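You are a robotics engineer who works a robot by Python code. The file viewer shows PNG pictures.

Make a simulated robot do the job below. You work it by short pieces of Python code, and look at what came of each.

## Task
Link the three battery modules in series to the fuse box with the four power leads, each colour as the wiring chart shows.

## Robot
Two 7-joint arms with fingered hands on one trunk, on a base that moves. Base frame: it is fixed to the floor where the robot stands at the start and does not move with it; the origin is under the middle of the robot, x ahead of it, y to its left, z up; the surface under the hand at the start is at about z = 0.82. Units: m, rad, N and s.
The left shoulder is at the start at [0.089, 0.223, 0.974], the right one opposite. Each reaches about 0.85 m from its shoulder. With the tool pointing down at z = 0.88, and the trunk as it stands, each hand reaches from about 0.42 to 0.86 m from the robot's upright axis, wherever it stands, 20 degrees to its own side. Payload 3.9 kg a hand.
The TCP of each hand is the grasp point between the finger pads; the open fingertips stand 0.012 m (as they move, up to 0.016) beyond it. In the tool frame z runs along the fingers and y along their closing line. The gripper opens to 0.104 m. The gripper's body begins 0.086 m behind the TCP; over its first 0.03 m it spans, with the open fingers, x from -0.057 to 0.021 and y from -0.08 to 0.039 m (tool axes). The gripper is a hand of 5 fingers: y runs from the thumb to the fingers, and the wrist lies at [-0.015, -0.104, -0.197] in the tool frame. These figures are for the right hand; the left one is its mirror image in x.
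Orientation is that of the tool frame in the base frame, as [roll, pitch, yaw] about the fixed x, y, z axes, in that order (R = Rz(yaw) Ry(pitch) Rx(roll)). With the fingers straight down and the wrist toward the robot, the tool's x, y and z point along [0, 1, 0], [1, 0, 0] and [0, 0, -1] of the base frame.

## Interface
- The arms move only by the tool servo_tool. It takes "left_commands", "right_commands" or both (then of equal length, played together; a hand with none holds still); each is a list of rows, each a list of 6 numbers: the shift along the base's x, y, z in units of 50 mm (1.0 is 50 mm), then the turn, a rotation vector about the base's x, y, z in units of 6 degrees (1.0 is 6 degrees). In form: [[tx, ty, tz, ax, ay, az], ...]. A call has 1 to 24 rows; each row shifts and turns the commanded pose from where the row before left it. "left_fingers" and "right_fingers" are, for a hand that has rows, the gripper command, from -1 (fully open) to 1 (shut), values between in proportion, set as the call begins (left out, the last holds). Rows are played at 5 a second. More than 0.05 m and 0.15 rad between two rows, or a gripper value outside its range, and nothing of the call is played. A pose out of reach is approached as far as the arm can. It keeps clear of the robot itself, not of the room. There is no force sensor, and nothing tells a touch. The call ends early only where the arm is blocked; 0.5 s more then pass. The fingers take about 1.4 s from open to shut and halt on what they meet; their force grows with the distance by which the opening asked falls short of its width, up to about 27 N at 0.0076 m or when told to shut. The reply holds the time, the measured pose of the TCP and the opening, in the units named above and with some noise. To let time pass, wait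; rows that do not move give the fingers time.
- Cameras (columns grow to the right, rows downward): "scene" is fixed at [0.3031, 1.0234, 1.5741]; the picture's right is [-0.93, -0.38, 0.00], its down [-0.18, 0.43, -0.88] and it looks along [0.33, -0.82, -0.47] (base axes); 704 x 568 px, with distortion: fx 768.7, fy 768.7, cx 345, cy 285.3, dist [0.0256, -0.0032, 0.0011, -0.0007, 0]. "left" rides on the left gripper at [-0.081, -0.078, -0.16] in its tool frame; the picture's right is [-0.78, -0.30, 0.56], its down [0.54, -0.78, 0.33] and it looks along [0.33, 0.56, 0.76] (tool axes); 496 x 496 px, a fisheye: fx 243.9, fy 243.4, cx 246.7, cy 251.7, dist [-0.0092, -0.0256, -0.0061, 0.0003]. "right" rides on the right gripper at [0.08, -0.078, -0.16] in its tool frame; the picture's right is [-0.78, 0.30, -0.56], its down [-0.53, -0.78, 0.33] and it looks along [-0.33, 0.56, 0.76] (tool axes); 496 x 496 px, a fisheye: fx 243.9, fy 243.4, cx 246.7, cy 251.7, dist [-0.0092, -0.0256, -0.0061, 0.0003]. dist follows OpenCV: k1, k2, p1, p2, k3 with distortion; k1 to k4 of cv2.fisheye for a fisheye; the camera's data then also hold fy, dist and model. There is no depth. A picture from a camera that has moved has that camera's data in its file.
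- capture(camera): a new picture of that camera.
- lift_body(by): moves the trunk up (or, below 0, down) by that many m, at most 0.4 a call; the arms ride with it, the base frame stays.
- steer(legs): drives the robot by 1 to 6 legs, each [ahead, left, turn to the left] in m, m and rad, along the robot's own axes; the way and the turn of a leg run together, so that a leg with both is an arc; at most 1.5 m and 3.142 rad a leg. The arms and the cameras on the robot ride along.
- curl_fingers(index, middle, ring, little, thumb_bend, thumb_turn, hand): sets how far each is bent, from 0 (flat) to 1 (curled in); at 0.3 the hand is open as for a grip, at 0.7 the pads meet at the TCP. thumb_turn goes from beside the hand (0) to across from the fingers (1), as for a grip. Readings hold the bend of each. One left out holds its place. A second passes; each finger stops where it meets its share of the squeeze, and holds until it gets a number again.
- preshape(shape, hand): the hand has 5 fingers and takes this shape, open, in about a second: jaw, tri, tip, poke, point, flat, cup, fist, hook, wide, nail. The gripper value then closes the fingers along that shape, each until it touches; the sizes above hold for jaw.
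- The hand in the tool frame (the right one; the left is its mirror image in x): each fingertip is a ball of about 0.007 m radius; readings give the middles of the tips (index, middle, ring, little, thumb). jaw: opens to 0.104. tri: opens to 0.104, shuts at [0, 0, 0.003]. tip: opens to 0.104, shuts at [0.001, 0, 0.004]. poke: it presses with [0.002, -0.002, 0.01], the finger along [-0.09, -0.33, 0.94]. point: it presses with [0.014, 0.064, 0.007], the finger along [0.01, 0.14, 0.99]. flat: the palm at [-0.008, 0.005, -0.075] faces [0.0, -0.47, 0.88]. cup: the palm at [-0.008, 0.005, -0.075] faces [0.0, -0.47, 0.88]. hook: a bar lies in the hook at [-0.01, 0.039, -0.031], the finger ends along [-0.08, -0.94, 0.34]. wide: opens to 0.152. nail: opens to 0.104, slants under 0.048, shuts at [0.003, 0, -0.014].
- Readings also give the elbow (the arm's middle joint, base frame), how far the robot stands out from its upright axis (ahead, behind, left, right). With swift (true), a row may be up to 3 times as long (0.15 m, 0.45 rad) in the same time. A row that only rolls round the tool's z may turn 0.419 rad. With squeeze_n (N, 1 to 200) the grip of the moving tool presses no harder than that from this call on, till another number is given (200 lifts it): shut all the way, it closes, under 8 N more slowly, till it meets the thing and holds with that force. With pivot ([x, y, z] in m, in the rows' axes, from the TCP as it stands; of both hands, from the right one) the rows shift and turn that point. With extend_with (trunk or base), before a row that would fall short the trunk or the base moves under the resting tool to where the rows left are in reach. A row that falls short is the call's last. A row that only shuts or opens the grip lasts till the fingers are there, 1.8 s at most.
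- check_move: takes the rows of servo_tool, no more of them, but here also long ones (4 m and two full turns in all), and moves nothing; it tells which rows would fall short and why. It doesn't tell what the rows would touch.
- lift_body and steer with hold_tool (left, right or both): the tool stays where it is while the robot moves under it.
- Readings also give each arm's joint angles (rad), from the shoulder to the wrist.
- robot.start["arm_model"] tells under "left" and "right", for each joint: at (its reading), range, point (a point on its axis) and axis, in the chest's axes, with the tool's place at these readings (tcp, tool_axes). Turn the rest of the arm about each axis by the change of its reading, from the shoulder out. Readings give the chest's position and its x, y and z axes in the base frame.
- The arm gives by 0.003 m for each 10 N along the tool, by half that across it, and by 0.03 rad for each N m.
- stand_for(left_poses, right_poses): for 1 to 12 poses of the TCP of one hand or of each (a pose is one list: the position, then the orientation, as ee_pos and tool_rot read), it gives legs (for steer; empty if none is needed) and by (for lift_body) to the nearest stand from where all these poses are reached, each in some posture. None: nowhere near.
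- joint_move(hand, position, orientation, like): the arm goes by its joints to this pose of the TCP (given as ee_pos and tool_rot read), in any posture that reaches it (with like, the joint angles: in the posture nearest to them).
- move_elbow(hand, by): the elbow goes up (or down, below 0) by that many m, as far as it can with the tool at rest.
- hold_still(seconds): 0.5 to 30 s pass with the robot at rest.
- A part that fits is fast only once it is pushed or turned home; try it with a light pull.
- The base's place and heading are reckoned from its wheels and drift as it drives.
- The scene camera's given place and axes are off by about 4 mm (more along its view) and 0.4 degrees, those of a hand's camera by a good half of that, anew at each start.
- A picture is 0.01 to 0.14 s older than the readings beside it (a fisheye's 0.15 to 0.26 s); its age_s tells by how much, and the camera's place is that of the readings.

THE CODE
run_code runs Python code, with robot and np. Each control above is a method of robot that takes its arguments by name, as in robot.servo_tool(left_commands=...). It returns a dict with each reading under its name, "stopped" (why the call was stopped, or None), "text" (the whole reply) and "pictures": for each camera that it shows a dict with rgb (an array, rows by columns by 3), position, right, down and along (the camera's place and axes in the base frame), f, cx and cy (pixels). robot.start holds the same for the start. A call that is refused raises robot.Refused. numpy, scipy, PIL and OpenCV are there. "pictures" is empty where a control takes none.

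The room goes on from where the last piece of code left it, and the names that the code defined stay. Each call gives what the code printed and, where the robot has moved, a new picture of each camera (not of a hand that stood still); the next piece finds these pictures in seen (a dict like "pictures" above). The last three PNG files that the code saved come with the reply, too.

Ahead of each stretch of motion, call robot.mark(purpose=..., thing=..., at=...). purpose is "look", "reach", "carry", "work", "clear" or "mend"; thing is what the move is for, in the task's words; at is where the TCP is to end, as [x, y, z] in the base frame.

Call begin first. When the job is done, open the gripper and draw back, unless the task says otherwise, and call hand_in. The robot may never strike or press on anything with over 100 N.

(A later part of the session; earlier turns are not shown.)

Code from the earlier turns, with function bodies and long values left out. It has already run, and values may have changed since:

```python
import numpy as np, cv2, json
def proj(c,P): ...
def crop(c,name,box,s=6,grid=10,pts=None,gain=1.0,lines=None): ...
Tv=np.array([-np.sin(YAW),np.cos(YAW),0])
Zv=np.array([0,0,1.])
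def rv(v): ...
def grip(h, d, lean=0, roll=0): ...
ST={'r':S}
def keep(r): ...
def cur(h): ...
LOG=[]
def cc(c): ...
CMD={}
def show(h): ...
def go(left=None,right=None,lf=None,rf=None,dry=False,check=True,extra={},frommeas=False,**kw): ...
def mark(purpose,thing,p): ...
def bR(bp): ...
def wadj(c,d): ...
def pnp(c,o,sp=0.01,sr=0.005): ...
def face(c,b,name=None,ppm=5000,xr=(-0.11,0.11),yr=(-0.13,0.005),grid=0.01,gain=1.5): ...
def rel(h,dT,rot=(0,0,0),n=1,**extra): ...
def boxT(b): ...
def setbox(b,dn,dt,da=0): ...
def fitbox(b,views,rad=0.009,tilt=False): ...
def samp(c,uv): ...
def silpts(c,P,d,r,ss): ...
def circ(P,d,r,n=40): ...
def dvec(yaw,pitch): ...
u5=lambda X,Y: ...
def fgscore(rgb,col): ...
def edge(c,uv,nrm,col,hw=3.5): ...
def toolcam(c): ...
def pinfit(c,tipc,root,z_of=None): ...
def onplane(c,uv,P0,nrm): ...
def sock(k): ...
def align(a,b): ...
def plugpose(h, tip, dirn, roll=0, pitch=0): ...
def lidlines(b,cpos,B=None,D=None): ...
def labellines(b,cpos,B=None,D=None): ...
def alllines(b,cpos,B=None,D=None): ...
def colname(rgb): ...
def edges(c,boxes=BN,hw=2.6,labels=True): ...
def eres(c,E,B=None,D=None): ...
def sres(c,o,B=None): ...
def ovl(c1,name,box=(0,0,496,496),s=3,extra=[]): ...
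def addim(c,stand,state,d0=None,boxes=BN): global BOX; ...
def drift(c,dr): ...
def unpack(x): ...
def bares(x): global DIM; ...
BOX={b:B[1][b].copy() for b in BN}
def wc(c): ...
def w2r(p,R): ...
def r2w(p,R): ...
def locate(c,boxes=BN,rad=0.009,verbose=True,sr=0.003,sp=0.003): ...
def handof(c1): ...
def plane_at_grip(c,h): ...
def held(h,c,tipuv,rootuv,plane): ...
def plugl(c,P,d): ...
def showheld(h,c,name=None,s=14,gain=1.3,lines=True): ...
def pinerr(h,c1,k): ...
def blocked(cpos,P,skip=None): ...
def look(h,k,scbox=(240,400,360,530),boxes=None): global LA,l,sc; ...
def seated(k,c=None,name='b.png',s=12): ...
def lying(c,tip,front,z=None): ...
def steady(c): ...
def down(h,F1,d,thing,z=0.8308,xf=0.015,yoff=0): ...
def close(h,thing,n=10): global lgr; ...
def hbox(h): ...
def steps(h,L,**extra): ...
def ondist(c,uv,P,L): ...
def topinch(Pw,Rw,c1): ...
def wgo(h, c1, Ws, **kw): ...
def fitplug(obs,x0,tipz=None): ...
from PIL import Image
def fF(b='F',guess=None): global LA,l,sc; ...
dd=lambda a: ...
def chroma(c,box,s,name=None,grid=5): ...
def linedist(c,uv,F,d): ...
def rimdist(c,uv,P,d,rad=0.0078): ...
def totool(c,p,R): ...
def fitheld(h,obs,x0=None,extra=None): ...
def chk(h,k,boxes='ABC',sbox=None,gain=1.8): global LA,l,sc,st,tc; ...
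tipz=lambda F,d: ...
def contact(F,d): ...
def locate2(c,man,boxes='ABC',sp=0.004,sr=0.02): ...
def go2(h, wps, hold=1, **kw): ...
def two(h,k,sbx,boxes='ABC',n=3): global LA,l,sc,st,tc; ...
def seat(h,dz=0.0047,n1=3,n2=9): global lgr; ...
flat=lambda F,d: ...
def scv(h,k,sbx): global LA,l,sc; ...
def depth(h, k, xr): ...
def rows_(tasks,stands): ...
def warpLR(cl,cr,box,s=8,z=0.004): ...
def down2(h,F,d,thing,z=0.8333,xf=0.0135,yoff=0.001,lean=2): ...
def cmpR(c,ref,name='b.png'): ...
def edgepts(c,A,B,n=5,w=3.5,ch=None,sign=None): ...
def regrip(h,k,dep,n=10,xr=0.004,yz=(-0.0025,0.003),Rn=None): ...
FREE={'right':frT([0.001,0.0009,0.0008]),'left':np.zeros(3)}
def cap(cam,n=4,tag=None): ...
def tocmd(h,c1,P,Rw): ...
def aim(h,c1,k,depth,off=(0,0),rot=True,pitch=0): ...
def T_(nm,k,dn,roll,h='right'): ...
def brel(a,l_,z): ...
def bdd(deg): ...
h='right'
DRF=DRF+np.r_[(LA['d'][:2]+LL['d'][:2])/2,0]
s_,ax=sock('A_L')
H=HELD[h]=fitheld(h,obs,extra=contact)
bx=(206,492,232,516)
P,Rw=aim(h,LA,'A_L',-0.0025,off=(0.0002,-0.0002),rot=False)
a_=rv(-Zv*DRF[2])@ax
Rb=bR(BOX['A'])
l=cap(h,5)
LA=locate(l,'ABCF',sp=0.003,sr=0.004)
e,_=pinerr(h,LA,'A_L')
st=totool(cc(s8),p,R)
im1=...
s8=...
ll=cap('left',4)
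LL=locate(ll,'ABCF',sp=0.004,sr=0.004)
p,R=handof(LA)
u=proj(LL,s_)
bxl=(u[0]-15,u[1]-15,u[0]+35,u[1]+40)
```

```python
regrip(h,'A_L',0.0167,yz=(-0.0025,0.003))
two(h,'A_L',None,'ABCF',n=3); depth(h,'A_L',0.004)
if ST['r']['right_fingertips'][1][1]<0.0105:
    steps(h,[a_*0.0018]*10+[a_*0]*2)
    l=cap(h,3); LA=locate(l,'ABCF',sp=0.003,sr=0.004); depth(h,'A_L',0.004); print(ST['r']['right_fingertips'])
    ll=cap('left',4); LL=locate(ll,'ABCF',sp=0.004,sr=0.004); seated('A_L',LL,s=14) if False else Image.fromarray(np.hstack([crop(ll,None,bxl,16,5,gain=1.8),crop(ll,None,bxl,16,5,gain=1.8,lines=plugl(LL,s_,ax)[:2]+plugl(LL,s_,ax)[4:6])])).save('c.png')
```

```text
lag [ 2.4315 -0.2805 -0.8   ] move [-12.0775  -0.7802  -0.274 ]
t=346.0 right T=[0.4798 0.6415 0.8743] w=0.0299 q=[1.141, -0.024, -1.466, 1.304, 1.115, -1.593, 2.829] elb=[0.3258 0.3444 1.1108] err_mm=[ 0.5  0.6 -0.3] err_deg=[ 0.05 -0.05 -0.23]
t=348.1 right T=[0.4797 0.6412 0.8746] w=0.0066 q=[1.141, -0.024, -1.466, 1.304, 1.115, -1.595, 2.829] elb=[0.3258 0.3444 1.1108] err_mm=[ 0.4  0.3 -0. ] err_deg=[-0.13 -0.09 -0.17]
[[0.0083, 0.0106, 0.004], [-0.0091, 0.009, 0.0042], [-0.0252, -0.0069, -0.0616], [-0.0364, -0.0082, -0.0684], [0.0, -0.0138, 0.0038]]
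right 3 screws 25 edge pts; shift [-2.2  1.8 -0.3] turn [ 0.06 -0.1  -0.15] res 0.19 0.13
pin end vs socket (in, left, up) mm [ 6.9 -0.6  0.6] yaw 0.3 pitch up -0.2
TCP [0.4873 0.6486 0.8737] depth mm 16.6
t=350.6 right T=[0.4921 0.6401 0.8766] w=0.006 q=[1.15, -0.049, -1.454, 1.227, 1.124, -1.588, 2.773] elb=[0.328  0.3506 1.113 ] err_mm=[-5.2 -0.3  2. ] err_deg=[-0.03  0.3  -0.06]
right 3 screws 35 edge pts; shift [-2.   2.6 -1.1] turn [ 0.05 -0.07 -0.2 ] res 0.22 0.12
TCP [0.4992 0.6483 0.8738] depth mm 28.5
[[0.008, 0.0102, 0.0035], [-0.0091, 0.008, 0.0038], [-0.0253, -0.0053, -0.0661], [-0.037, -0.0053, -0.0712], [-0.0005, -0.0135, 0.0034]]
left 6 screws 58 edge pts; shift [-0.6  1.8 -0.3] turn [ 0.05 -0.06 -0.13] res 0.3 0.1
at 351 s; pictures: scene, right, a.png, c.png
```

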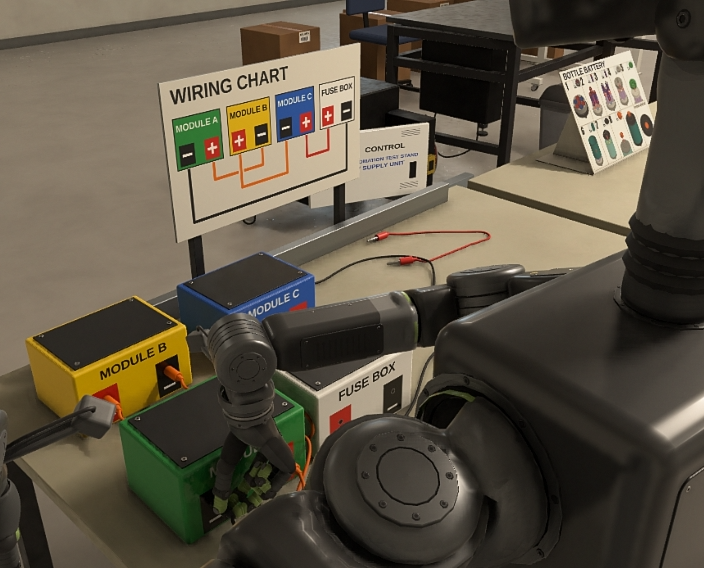

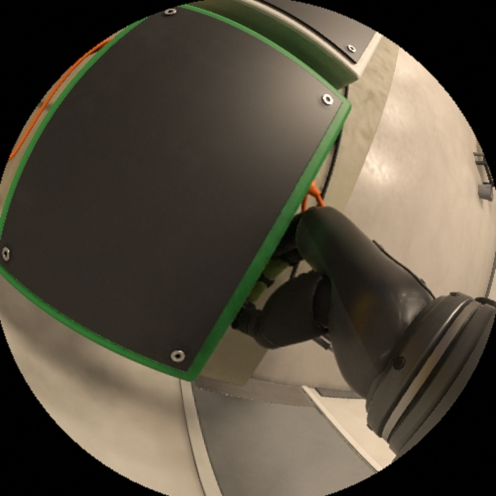

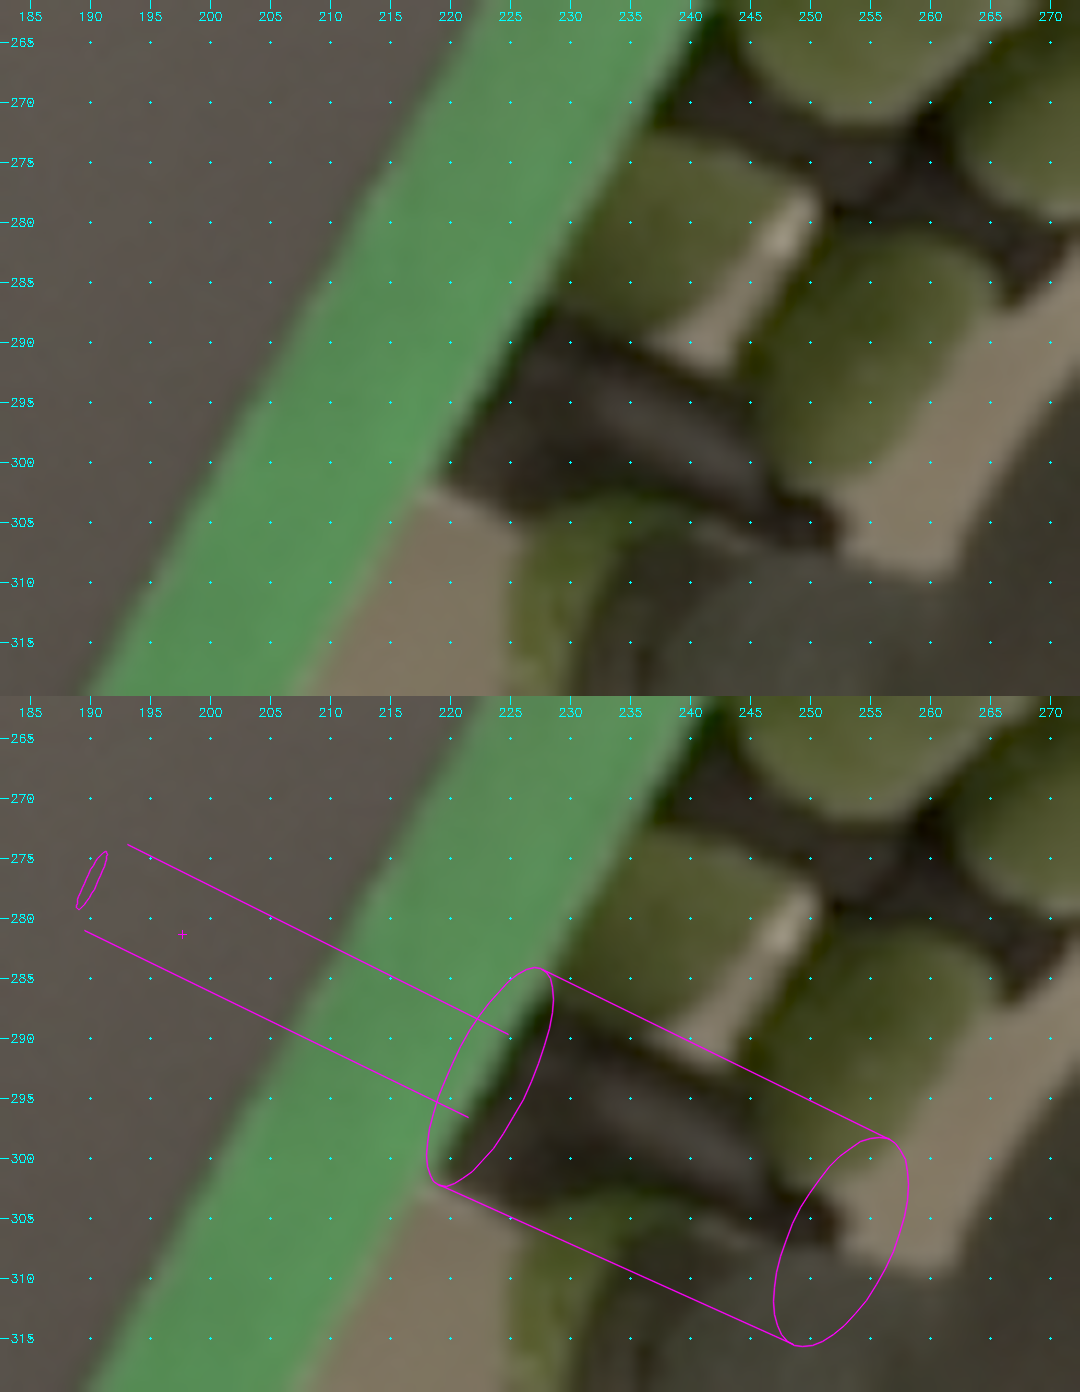

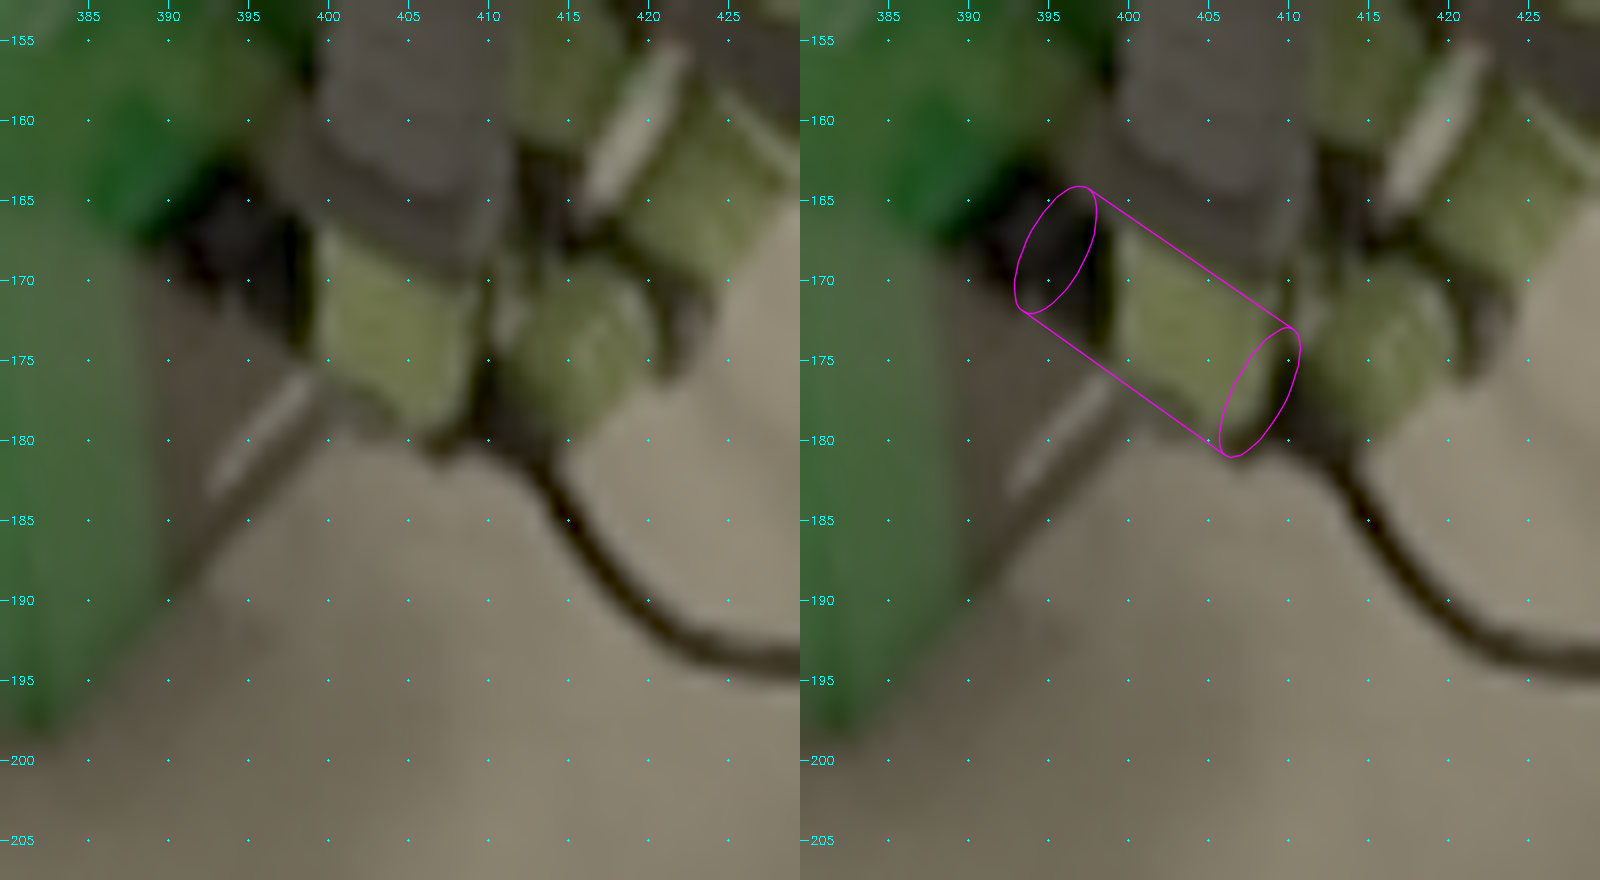

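```python
def lview(k,bxl=None,s=14):
    global ll,LL
    ll=cap('left',5); LL=locate(ll,'ABCF',sp=0.004,sr=0.004,verbose=False); s1,a1=sock(k); u=proj(LL,s1); bxl=bxl or (u[0]-12,u[1]-12,u[0]+30,u[1]+26)
    return np.hstack([crop(ll,None,bxl,s,0,gain=1.8),crop(ll,None,bxl,s,0,gain=1.8,lines=plugl(LL,s1,a1)[:2]+plugl(LL,s1,a1)[4:6])])
steps(h,[a_*0.0013]*3+[a_*0]*2)
l=cap(h,3); LA=locate(l,'ABCF',sp=0.003,sr=0.004); depth(h,'A_L',0.004); i1=lview('A_L',s=18)
lag=(CMD[h][0]-FREE[h]-cur(h)[0])@a_; print(lag)
steps(h,[-a_*(lag+0.0045)/3]*3+[a_*0]*2)
l=cap(h,3); LA=locate(l,'ABCF',sp=0.003,sr=0.004); depth(h,'A_L',0.004); i2=lview('A_L',s=18)
Image.fromarray(np.vstack([i1[:660,:1470],i2[:660,:1470]])).save('b.png'); Image.fromarray(lview('A_R',s=20)).save('c.png')
```

```text
t=351.7 right T=[0.4946 0.6398 0.8751] w=0.0075 q=[1.152, -0.054, -1.452, 1.208, 1.126, -1.585, 2.759] elb=[0.3251 0.3509 1.1105] err_mm=[-6.6 -0.5  0.5] err_deg=[-0.08  0.42  0.11]
right 4 screws 34 edge pts; shift [-0.1  2.9 -0.8] turn [ 0.13 -0.06 -0.17] res 0.32 0.16
TCP [0.5022 0.6482 0.874 ] depth mm 31.4
0.006984694701450366
t=353.2 right T=[0.4915 0.6402 0.8763] w=0.007 q=[1.147, -0.038, -1.452, 1.253, 1.112, -1.59, 2.793] elb=[0.3273 0.3481 1.1112] err_mm=[ 1.8 -0.4  1.7] err_deg=[-0.01 -0.05 -0.23]
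right 3 screws 37 edge pts; shift [-1.4  2.  -1.7] turn [ 0.16 -0.08 -0.19] res 0.25 0.19
TCP [0.4989 0.648  0.8741] depth mm 28.1
at 353 s; pictures: scene, b.png, c.png
```

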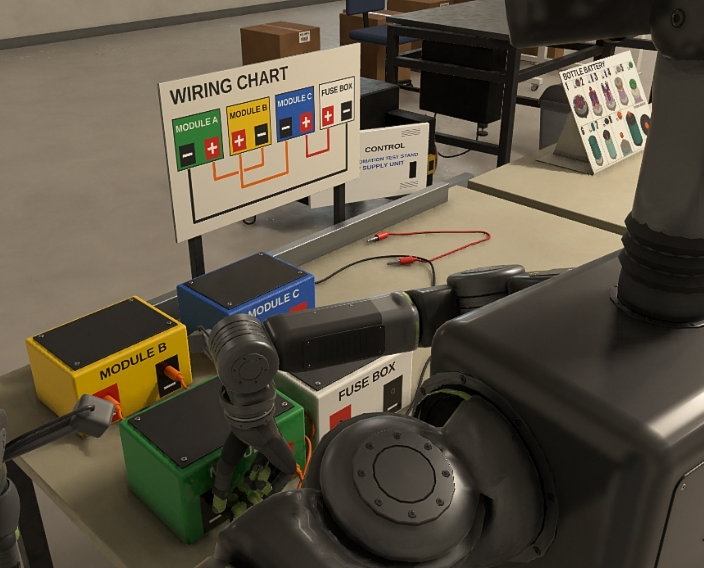

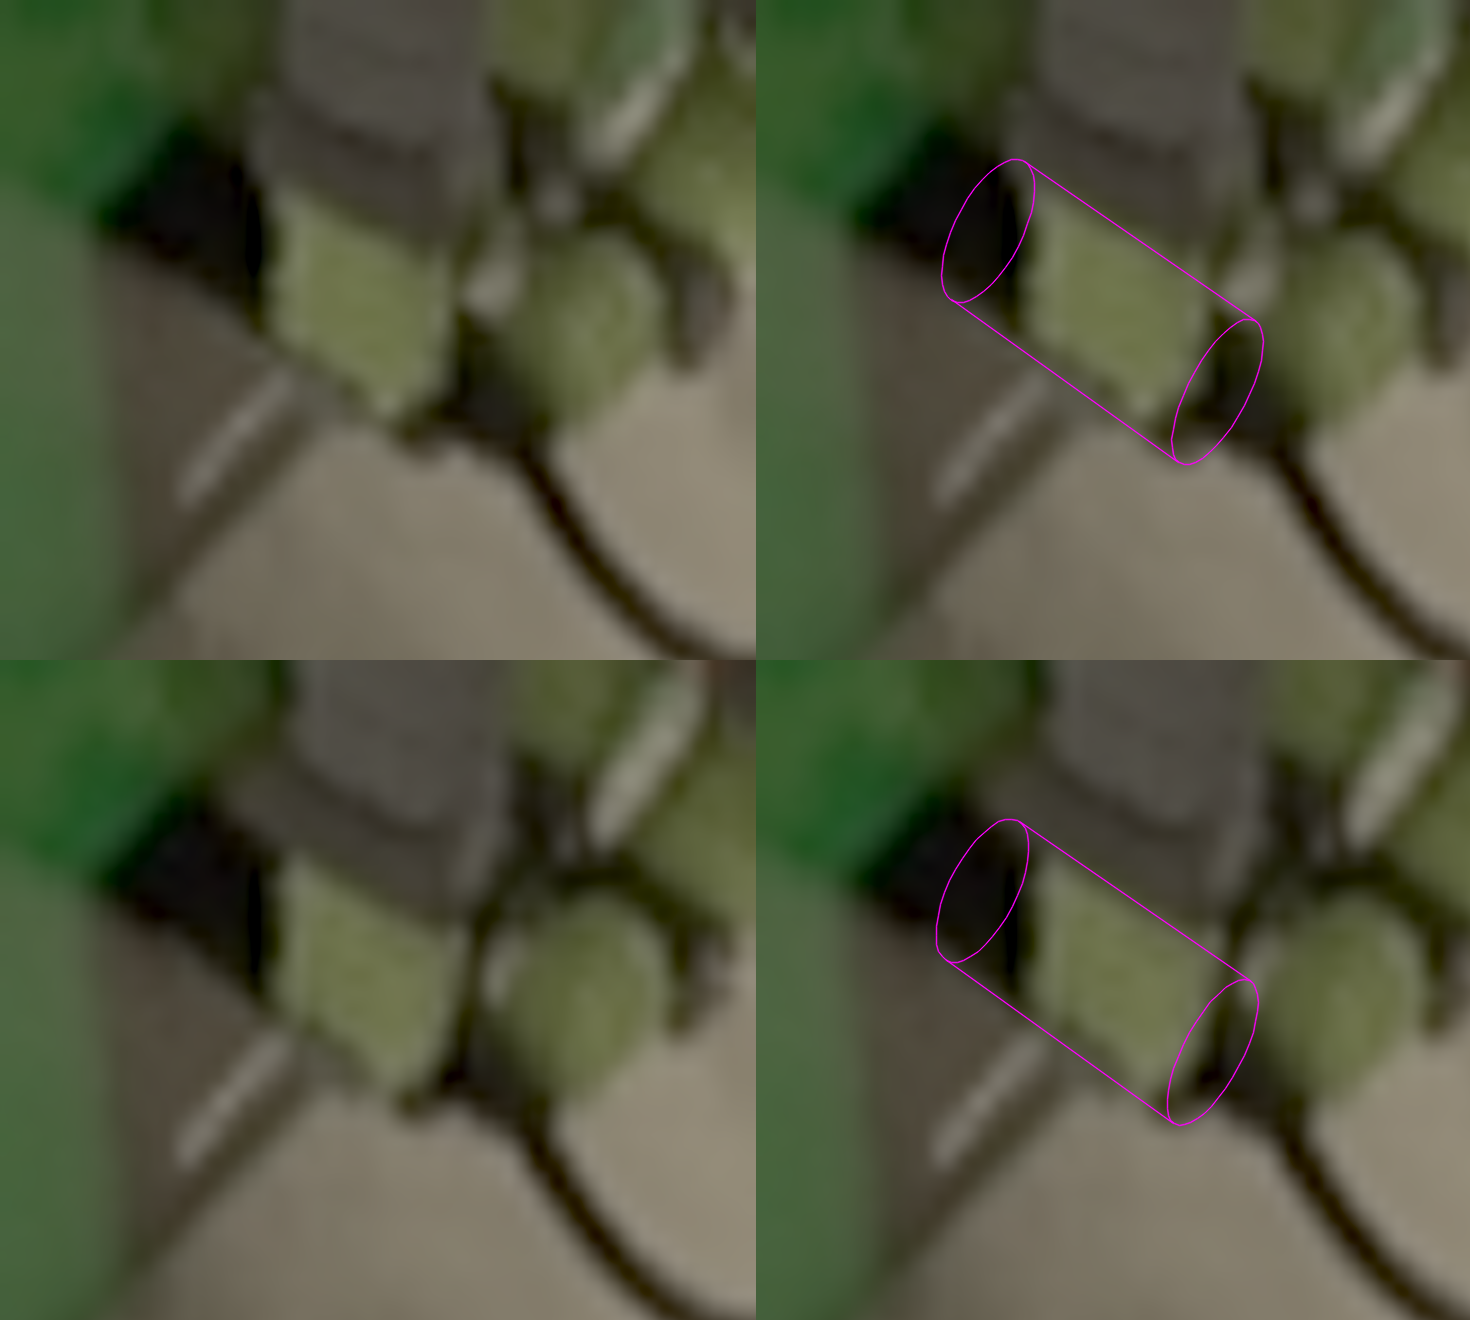

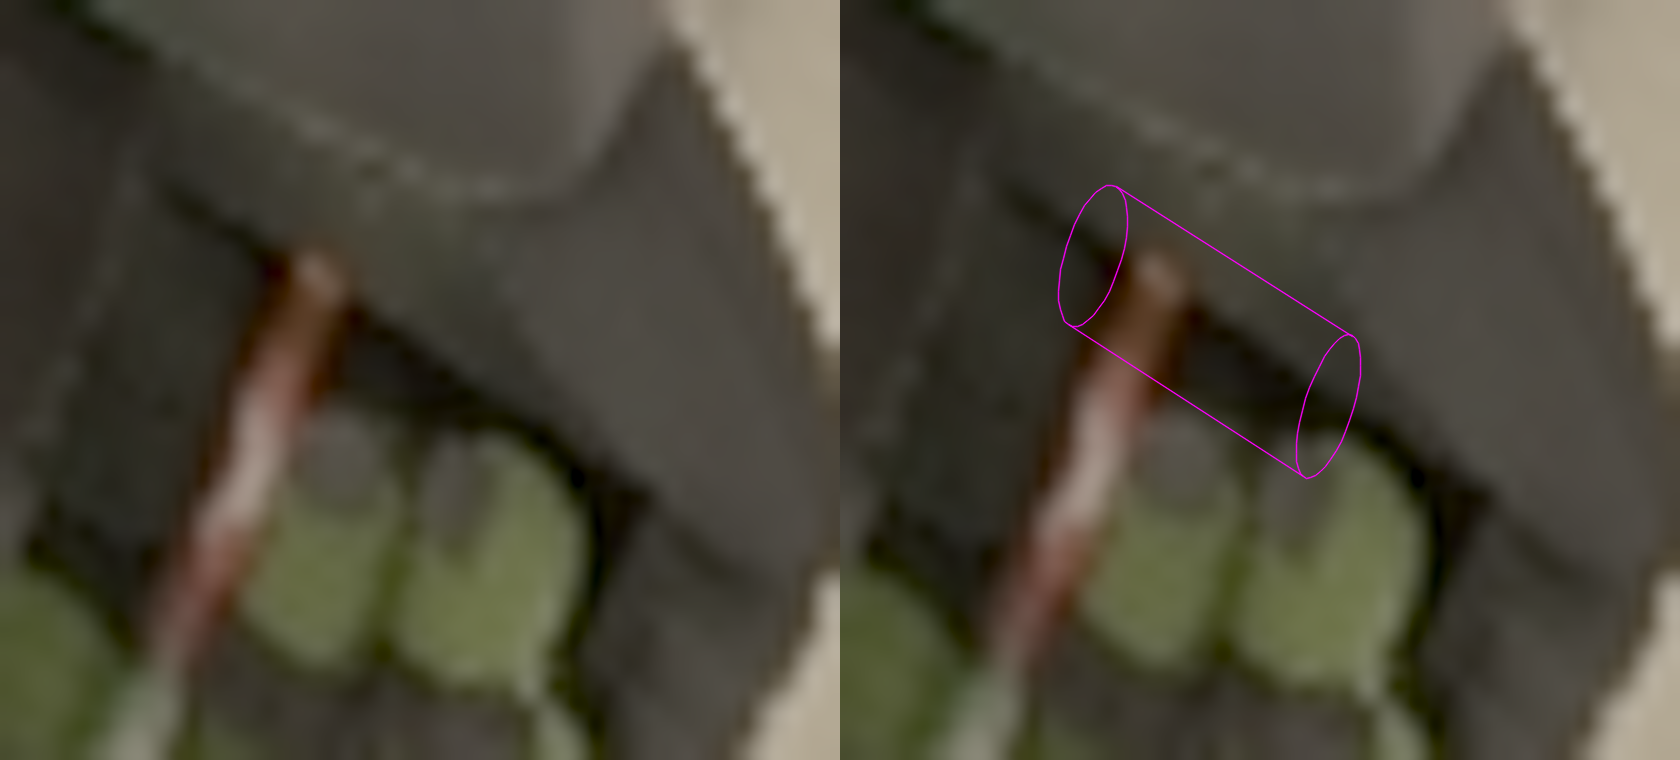

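```python
S=[c for c in LOG if c['cam']=='scene']; Lf=[c for c in LOG if c['cam']=='left']
c1=[c for c in S if abs(c['st']['t']-291.7)<0.1][-1]; c2=[c for c in Lf if abs(c['st']['t']-331.2)<0.1][-1]
c2l=locate(c2,'ABCF',rad=0.014,sp=0.008,sr=0.006); s1,a1=sock('A_R'); u=proj(c2l,s1); b_=(u[0]-12,u[1]-12,u[0]+24,u[1]+20)
u=proj(cc(c1),s1); b1=(u[0]-12,u[1]-12,u[0]+24,u[1]+24)
i1=np.hstack([crop(c1,None,b1,22,0,gain=1.4),crop(c1,None,b1,22,0,gain=1.4,lines=plugl(cc(c1),s1,a1)[:2]+plugl(cc(c1),s1,a1)[4:6])])
i2=np.hstack([crop(c2,None,b_,22,0,gain=1.4),crop(c2,None,b_,22,0,gain=1.4,lines=plugl(c2l,s1,a1)[:2]+plugl(c2l,s1,a1)[4:6])])
Image.fromarray(np.vstack([i1[:,:1584],i2[:,:1584]])).save('b.png')
```

```text
left 9 screws 90 edge pts; shift [ 0.2  0.6 -0.3] turn [ 0.15 -0.03 -0.2 ] res 0.95 0.11
at 353 s; pictures: b.png
```

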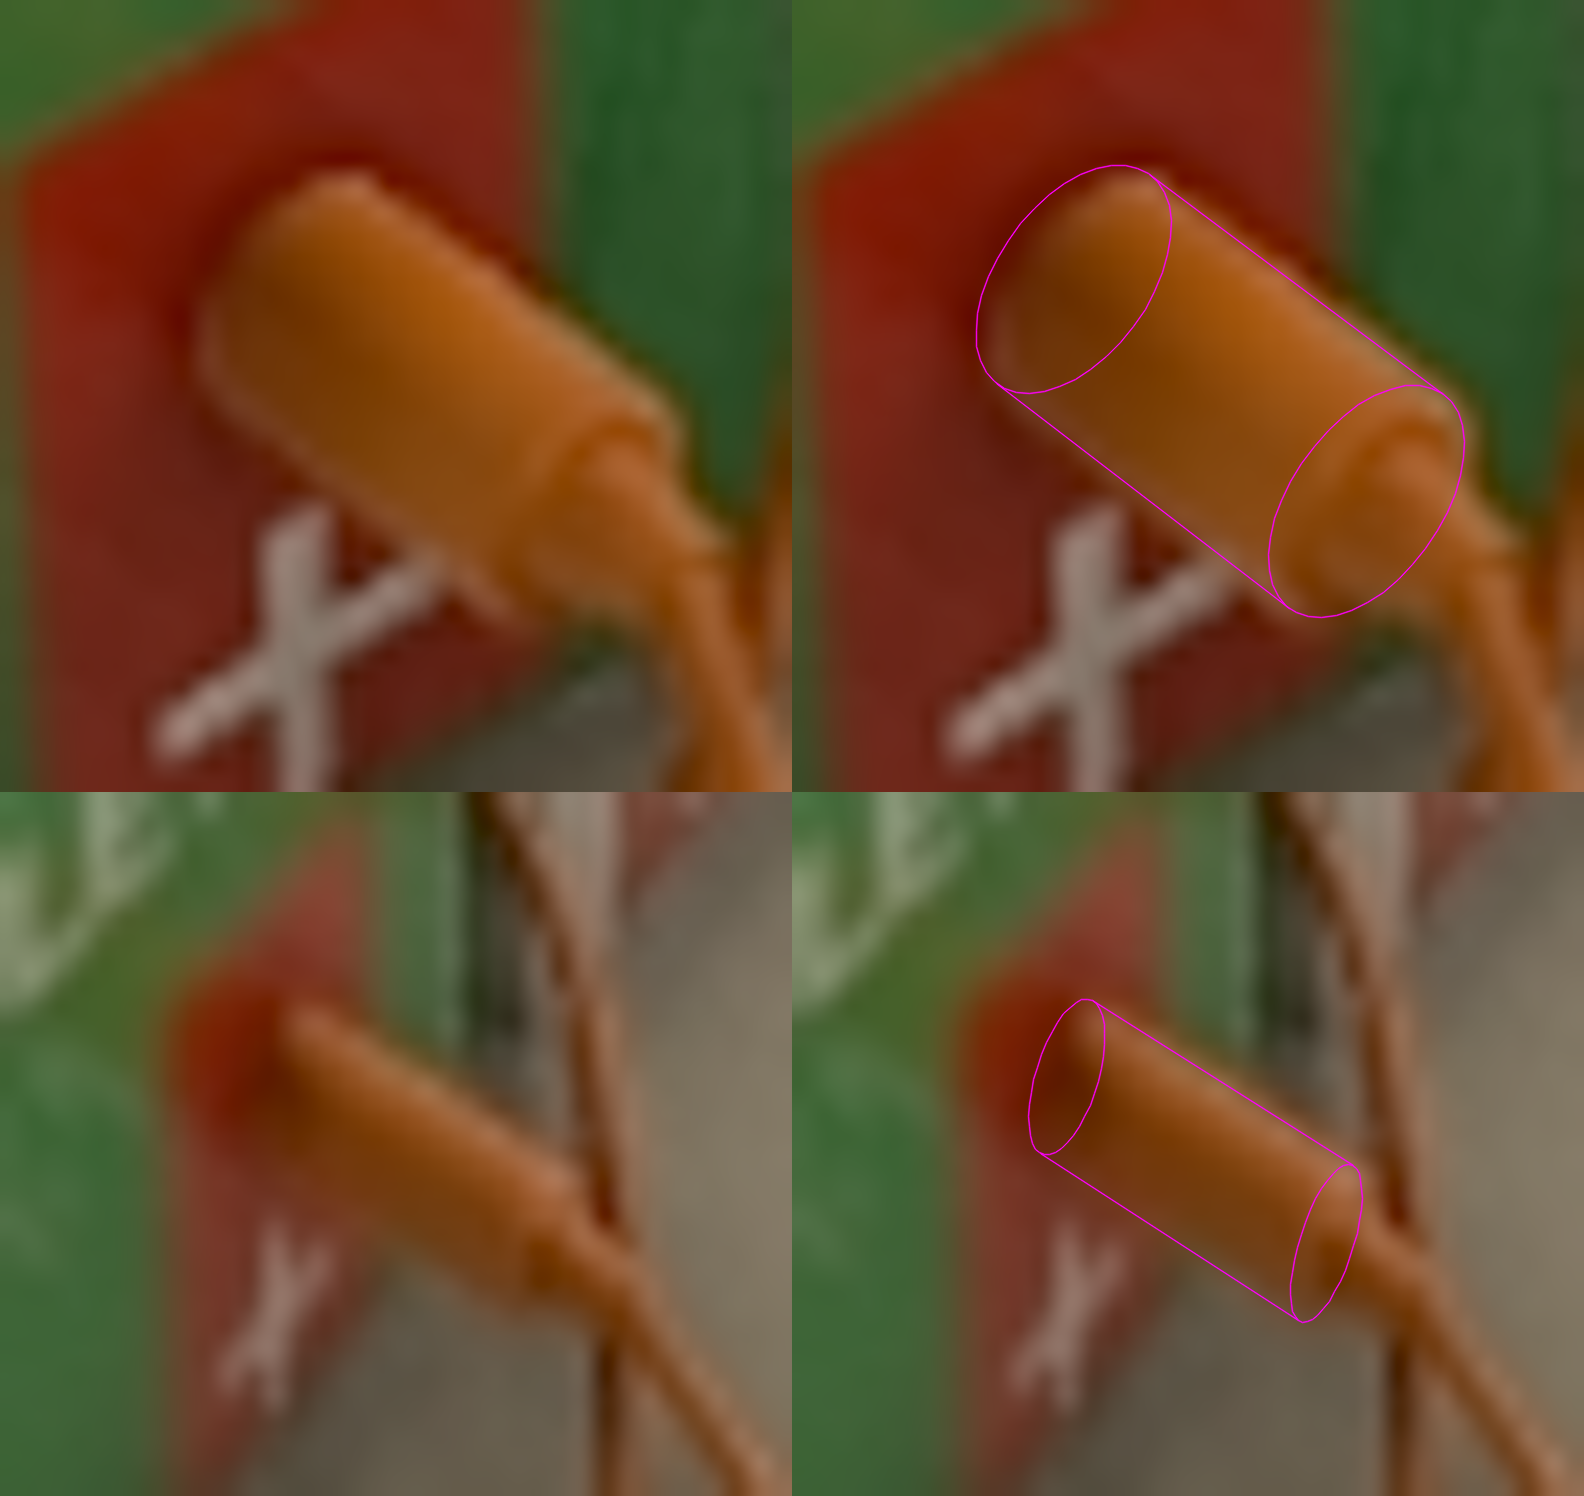

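```python
l=cap(h,3); LA=locate(l,'ABCF',sp=0.003,sr=0.004,verbose=False); LA['cmd']=(cur(h)[0]+FREE[h],CMD[h][1])
s_,ax=sock('A_R'); Rn=grip(h,ax,2.5,25); Pn=s_+ax*(0.0275-0.057)-Rn@np.array([-0.004,-0.0025,0.003])
mark('reach','orange lead plug in A+',Pn)
keep(robot.servo_tool(right_commands=[[0]*6]*2,right_fingers=0.36))
p0,R0=CMD[h]
wp=[(p0-a_*0.008+Zv*0.025,R0),(p0-a_*0.012+Zv*0.05-Tv*0.02,R0),tocmd(h,LA,Pn+Zv*0.05-ax*0.006+Tv*0.01,Rn),tocmd(h,LA,Pn+Zv*0.02-ax*0.003,Rn),tocmd(h,LA,Pn,Rn)]
c=go(right=wp,dry=True,v=0.016,blend=0.012)
if 'every row is in reach' in c['text']:
    go2(h,wp,v=0.016,blend=0.012,hold=2)
    l=cap(h,3); LA=locate(l,'ABCF',sp=0.003,sr=0.004); p,R=handof(LA); print(R.T@(s_+ax*(0.0275-0.057)-p)*1000); crop(l,'a.png',(200,250,300,340),11,5,gain=1.6,lines=plugl(LA,s_-ax*0.0012,ax))
    Image.fromarray(np.vstack([lview('A_L',s=18)[:660,:1470],lview('A_R',s=18)[:660,:1470]])).save('c.png')
```

```text
14 rows; every row is in reach
right fingertips at the last pose, as now bent (base frame): [[0.655, 0.282, 0.863], [0.639, 0.29, 0.864], [0.623, 0.3, 0.929], [0.611, 0.304, 0.935], [0.664, 0.326, 0.884]]
t=358.3 right T=[0.487  0.5324 0.8761] w=0.0313 q=[1.229, 0.175, -1.567, 1.456, 1.124, -1.662, 2.763] elb=[0.3213 0.2758 1.1329] err_mm=[-0.4 -0.  -0.2] err_deg=[-0.21 -0.03 -0.12]
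right 5 screws 36 edge pts; shift [-0.8  1.6 -1.5] turn [ 0.11 -0.04 -0.15] res 0.53 0.15
[-3.6103 -1.318   4.4943]
at 358 s; pictures: scene, right, a.png, c.png
```

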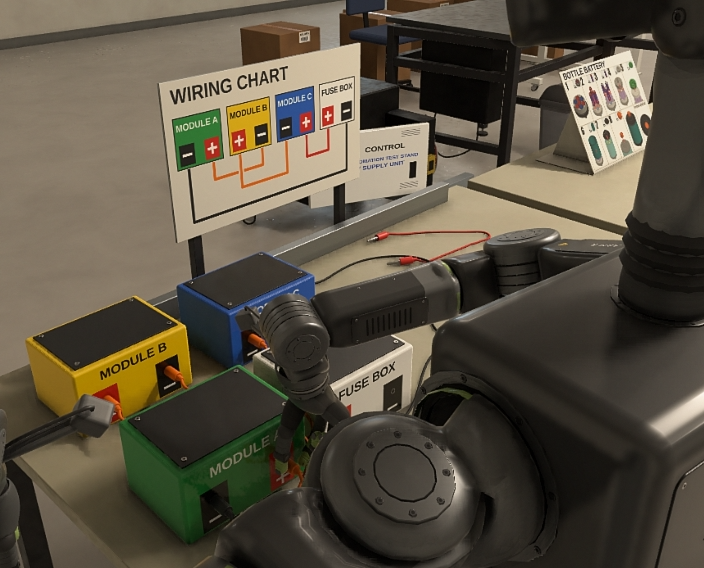

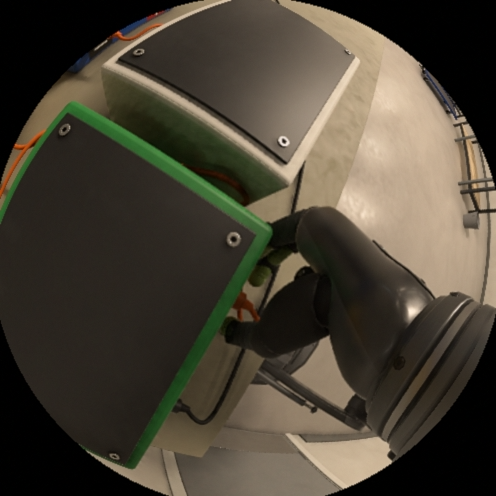

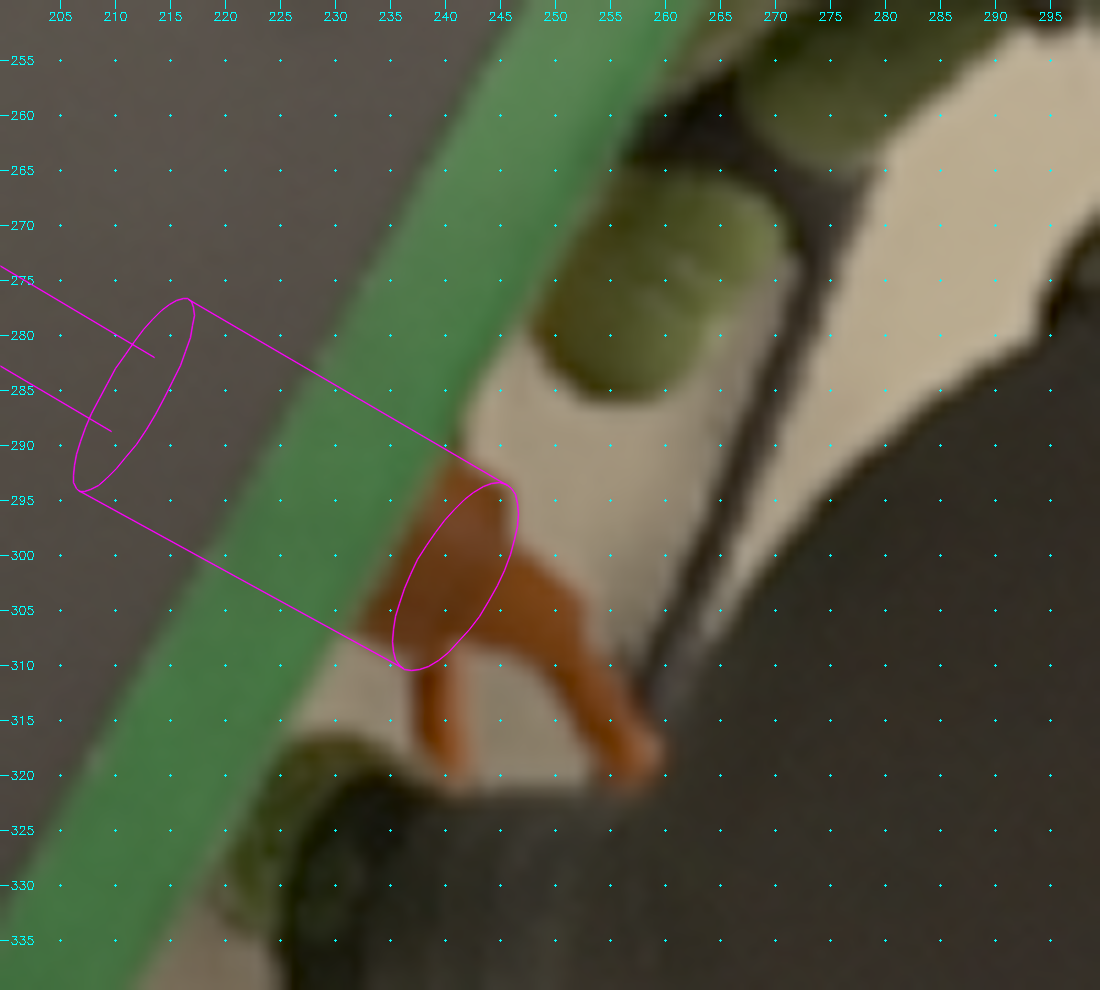

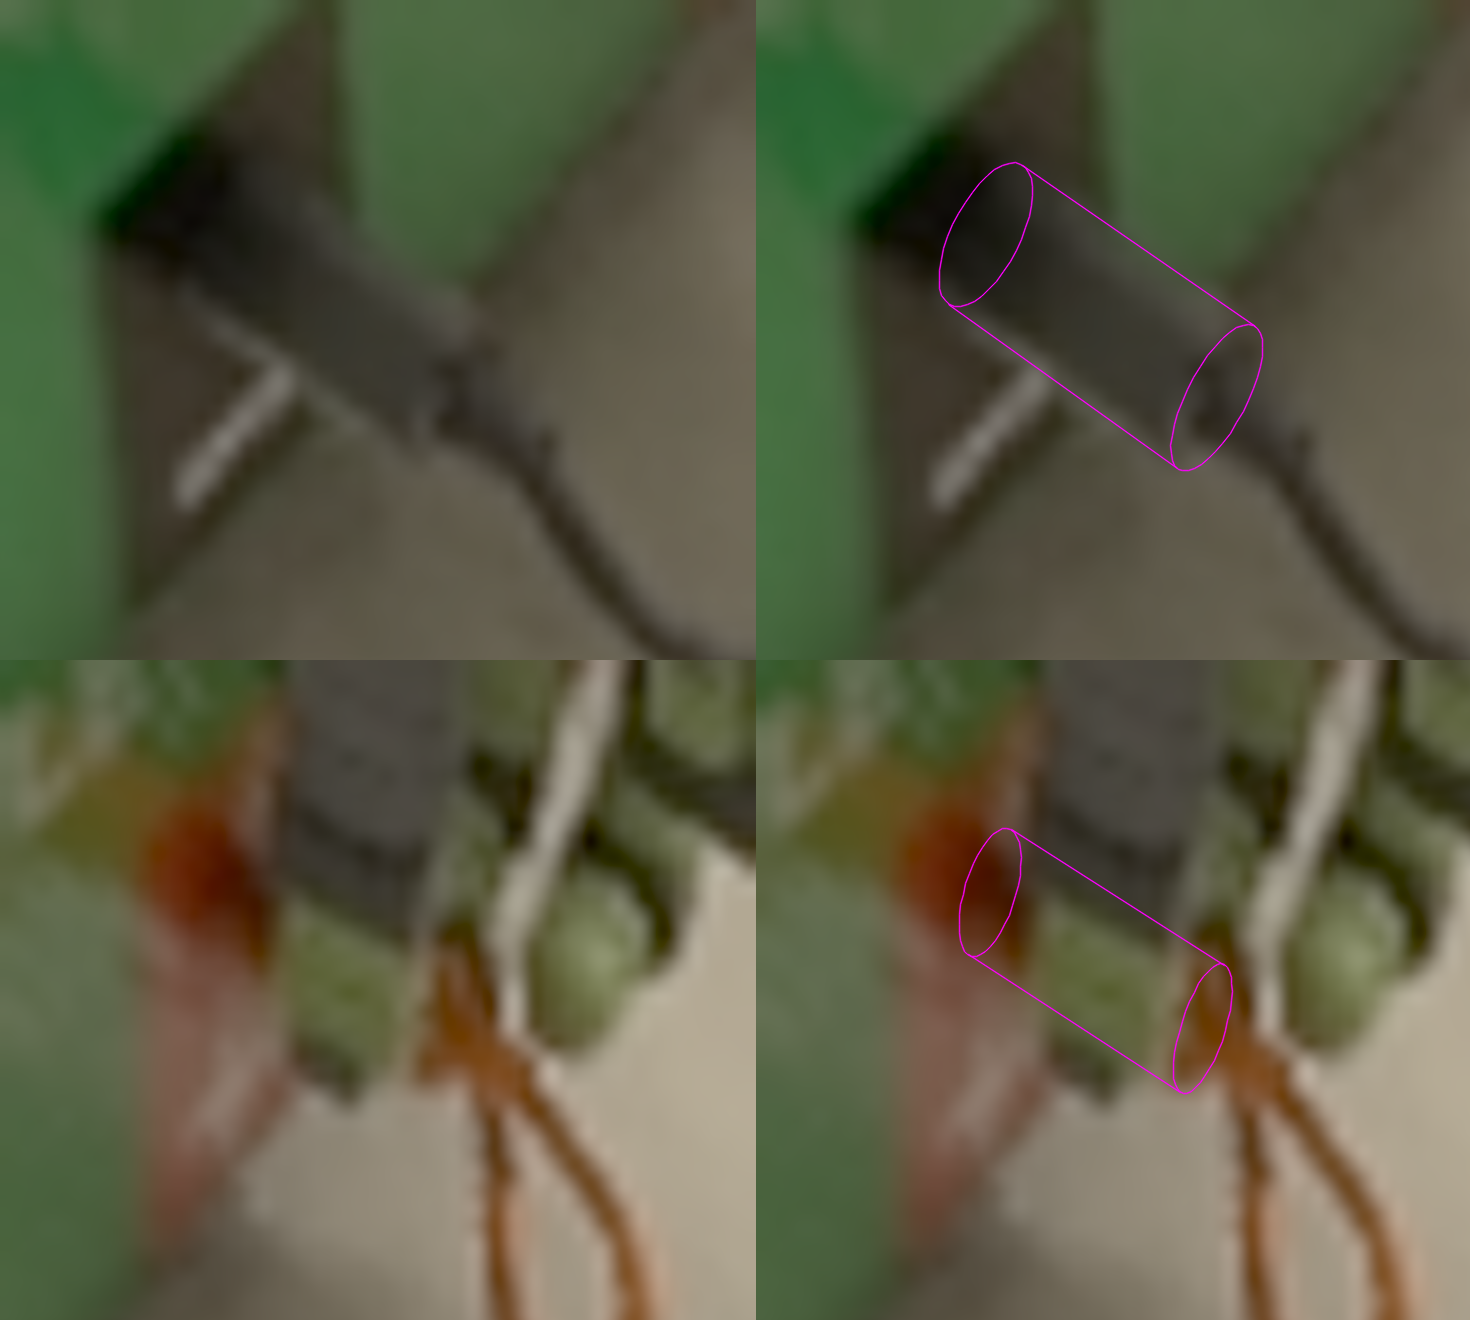

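```python
Rc=CMD[h][1]; mark('work','orange lead plug home in A+',CMD[h][0]+a_*0.002)
steps(h,[Rc@np.array([0.0005,0.0011,0.0013])],right_fingers=1.0,squeeze_n=10); keep(robot.servo_tool(right_commands=[[0]*6]*5)); print(ST['r']['right_fingertips']); show(h)
FREE[h]=CMD[h][0]-cur(h)[0]
l=cap(h,3); LA=locate(l,'ABCF',sp=0.003,sr=0.004); depth(h,'A_R',0.004); i0=crop(l,None,(220,270,280,320),12,5,gain=1.6,lines=plugl(LA,s_,ax)); j0=lview('A_R',s=18)
steps(h,[a_*0.0016]*6+[a_*0]*2)
l=cap(h,3); LA=locate(l,'ABCF',sp=0.003,sr=0.004); depth(h,'A_R',0.004); i1=crop(l,None,(220,270,280,320),12,5,gain=1.6,lines=plugl(LA,s_,ax)); j1=lview('A_R',s=18)
Image.fromarray(np.hstack([i0,i1])).save('a.png'); Image.fromarray(np.vstack([j0[:660,:1470],j1[:660,:1470]])).save('c.png'); print(ST['r']['right_fingertips'])
```

```text
t=359.8 right T=[0.488  0.5324 0.8753] w=0.0066 q=[1.225, 0.175, -1.567, 1.452, 1.122, -1.658, 2.761] elb=[0.3213 0.2758 1.1329] err_mm=[0.1 0.4 0.6] err_deg=[ 0.02 -0.04 -0.17]
[[0.0091, 0.0118, 0.0037], [-0.0092, 0.009, 0.0039], [-0.0256, -0.0047, -0.0645], [-0.0373, -0.0064, -0.0699], [0.0003, -0.0139, 0.0035]]
t=361.1 right T=[0.488  0.532  0.8749] w=0.0081 q=[1.225, 0.176, -1.567, 1.452, 1.124, -1.658, 2.759] elb=[0.3213 0.2758 1.1329] err_mm=[0.1 0.  0.2] err_deg=[ 0.02 -0.04 -0.17]
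right 5 screws 33 edge pts; shift [-1.   2.4 -0.9] turn [ 0.07 -0.04 -0.15] res 0.88 0.16
TCP [0.4942 0.539  0.8736] depth mm 27.1
t=362.8 right T=[0.4902 0.5309 0.876 ] w=0.0084 q=[1.227, 0.161, -1.562, 1.41, 1.131, -1.656, 2.728] elb=[0.3244 0.2809 1.1322] err_mm=[-7.3 -0.8  1.3] err_deg=[-0.13  0.48 -0.06]
right 6 screws 32 edge pts; shift [-1.3  1.8 -1.1] turn [ 0.06 -0.12 -0.23] res 0.53 0.17
TCP [0.4975 0.5388 0.8734] depth mm 30.4
[[0.0073, 0.0108, 0.0045], [-0.0092, 0.009, 0.0039], [-0.0256, -0.0047, -0.0645], [-0.0373, -0.0064, -0.0699], [-0.0017, -0.0138, 0.0037]]
at 363 s; pictures: scene, right, a.png, c.png
```

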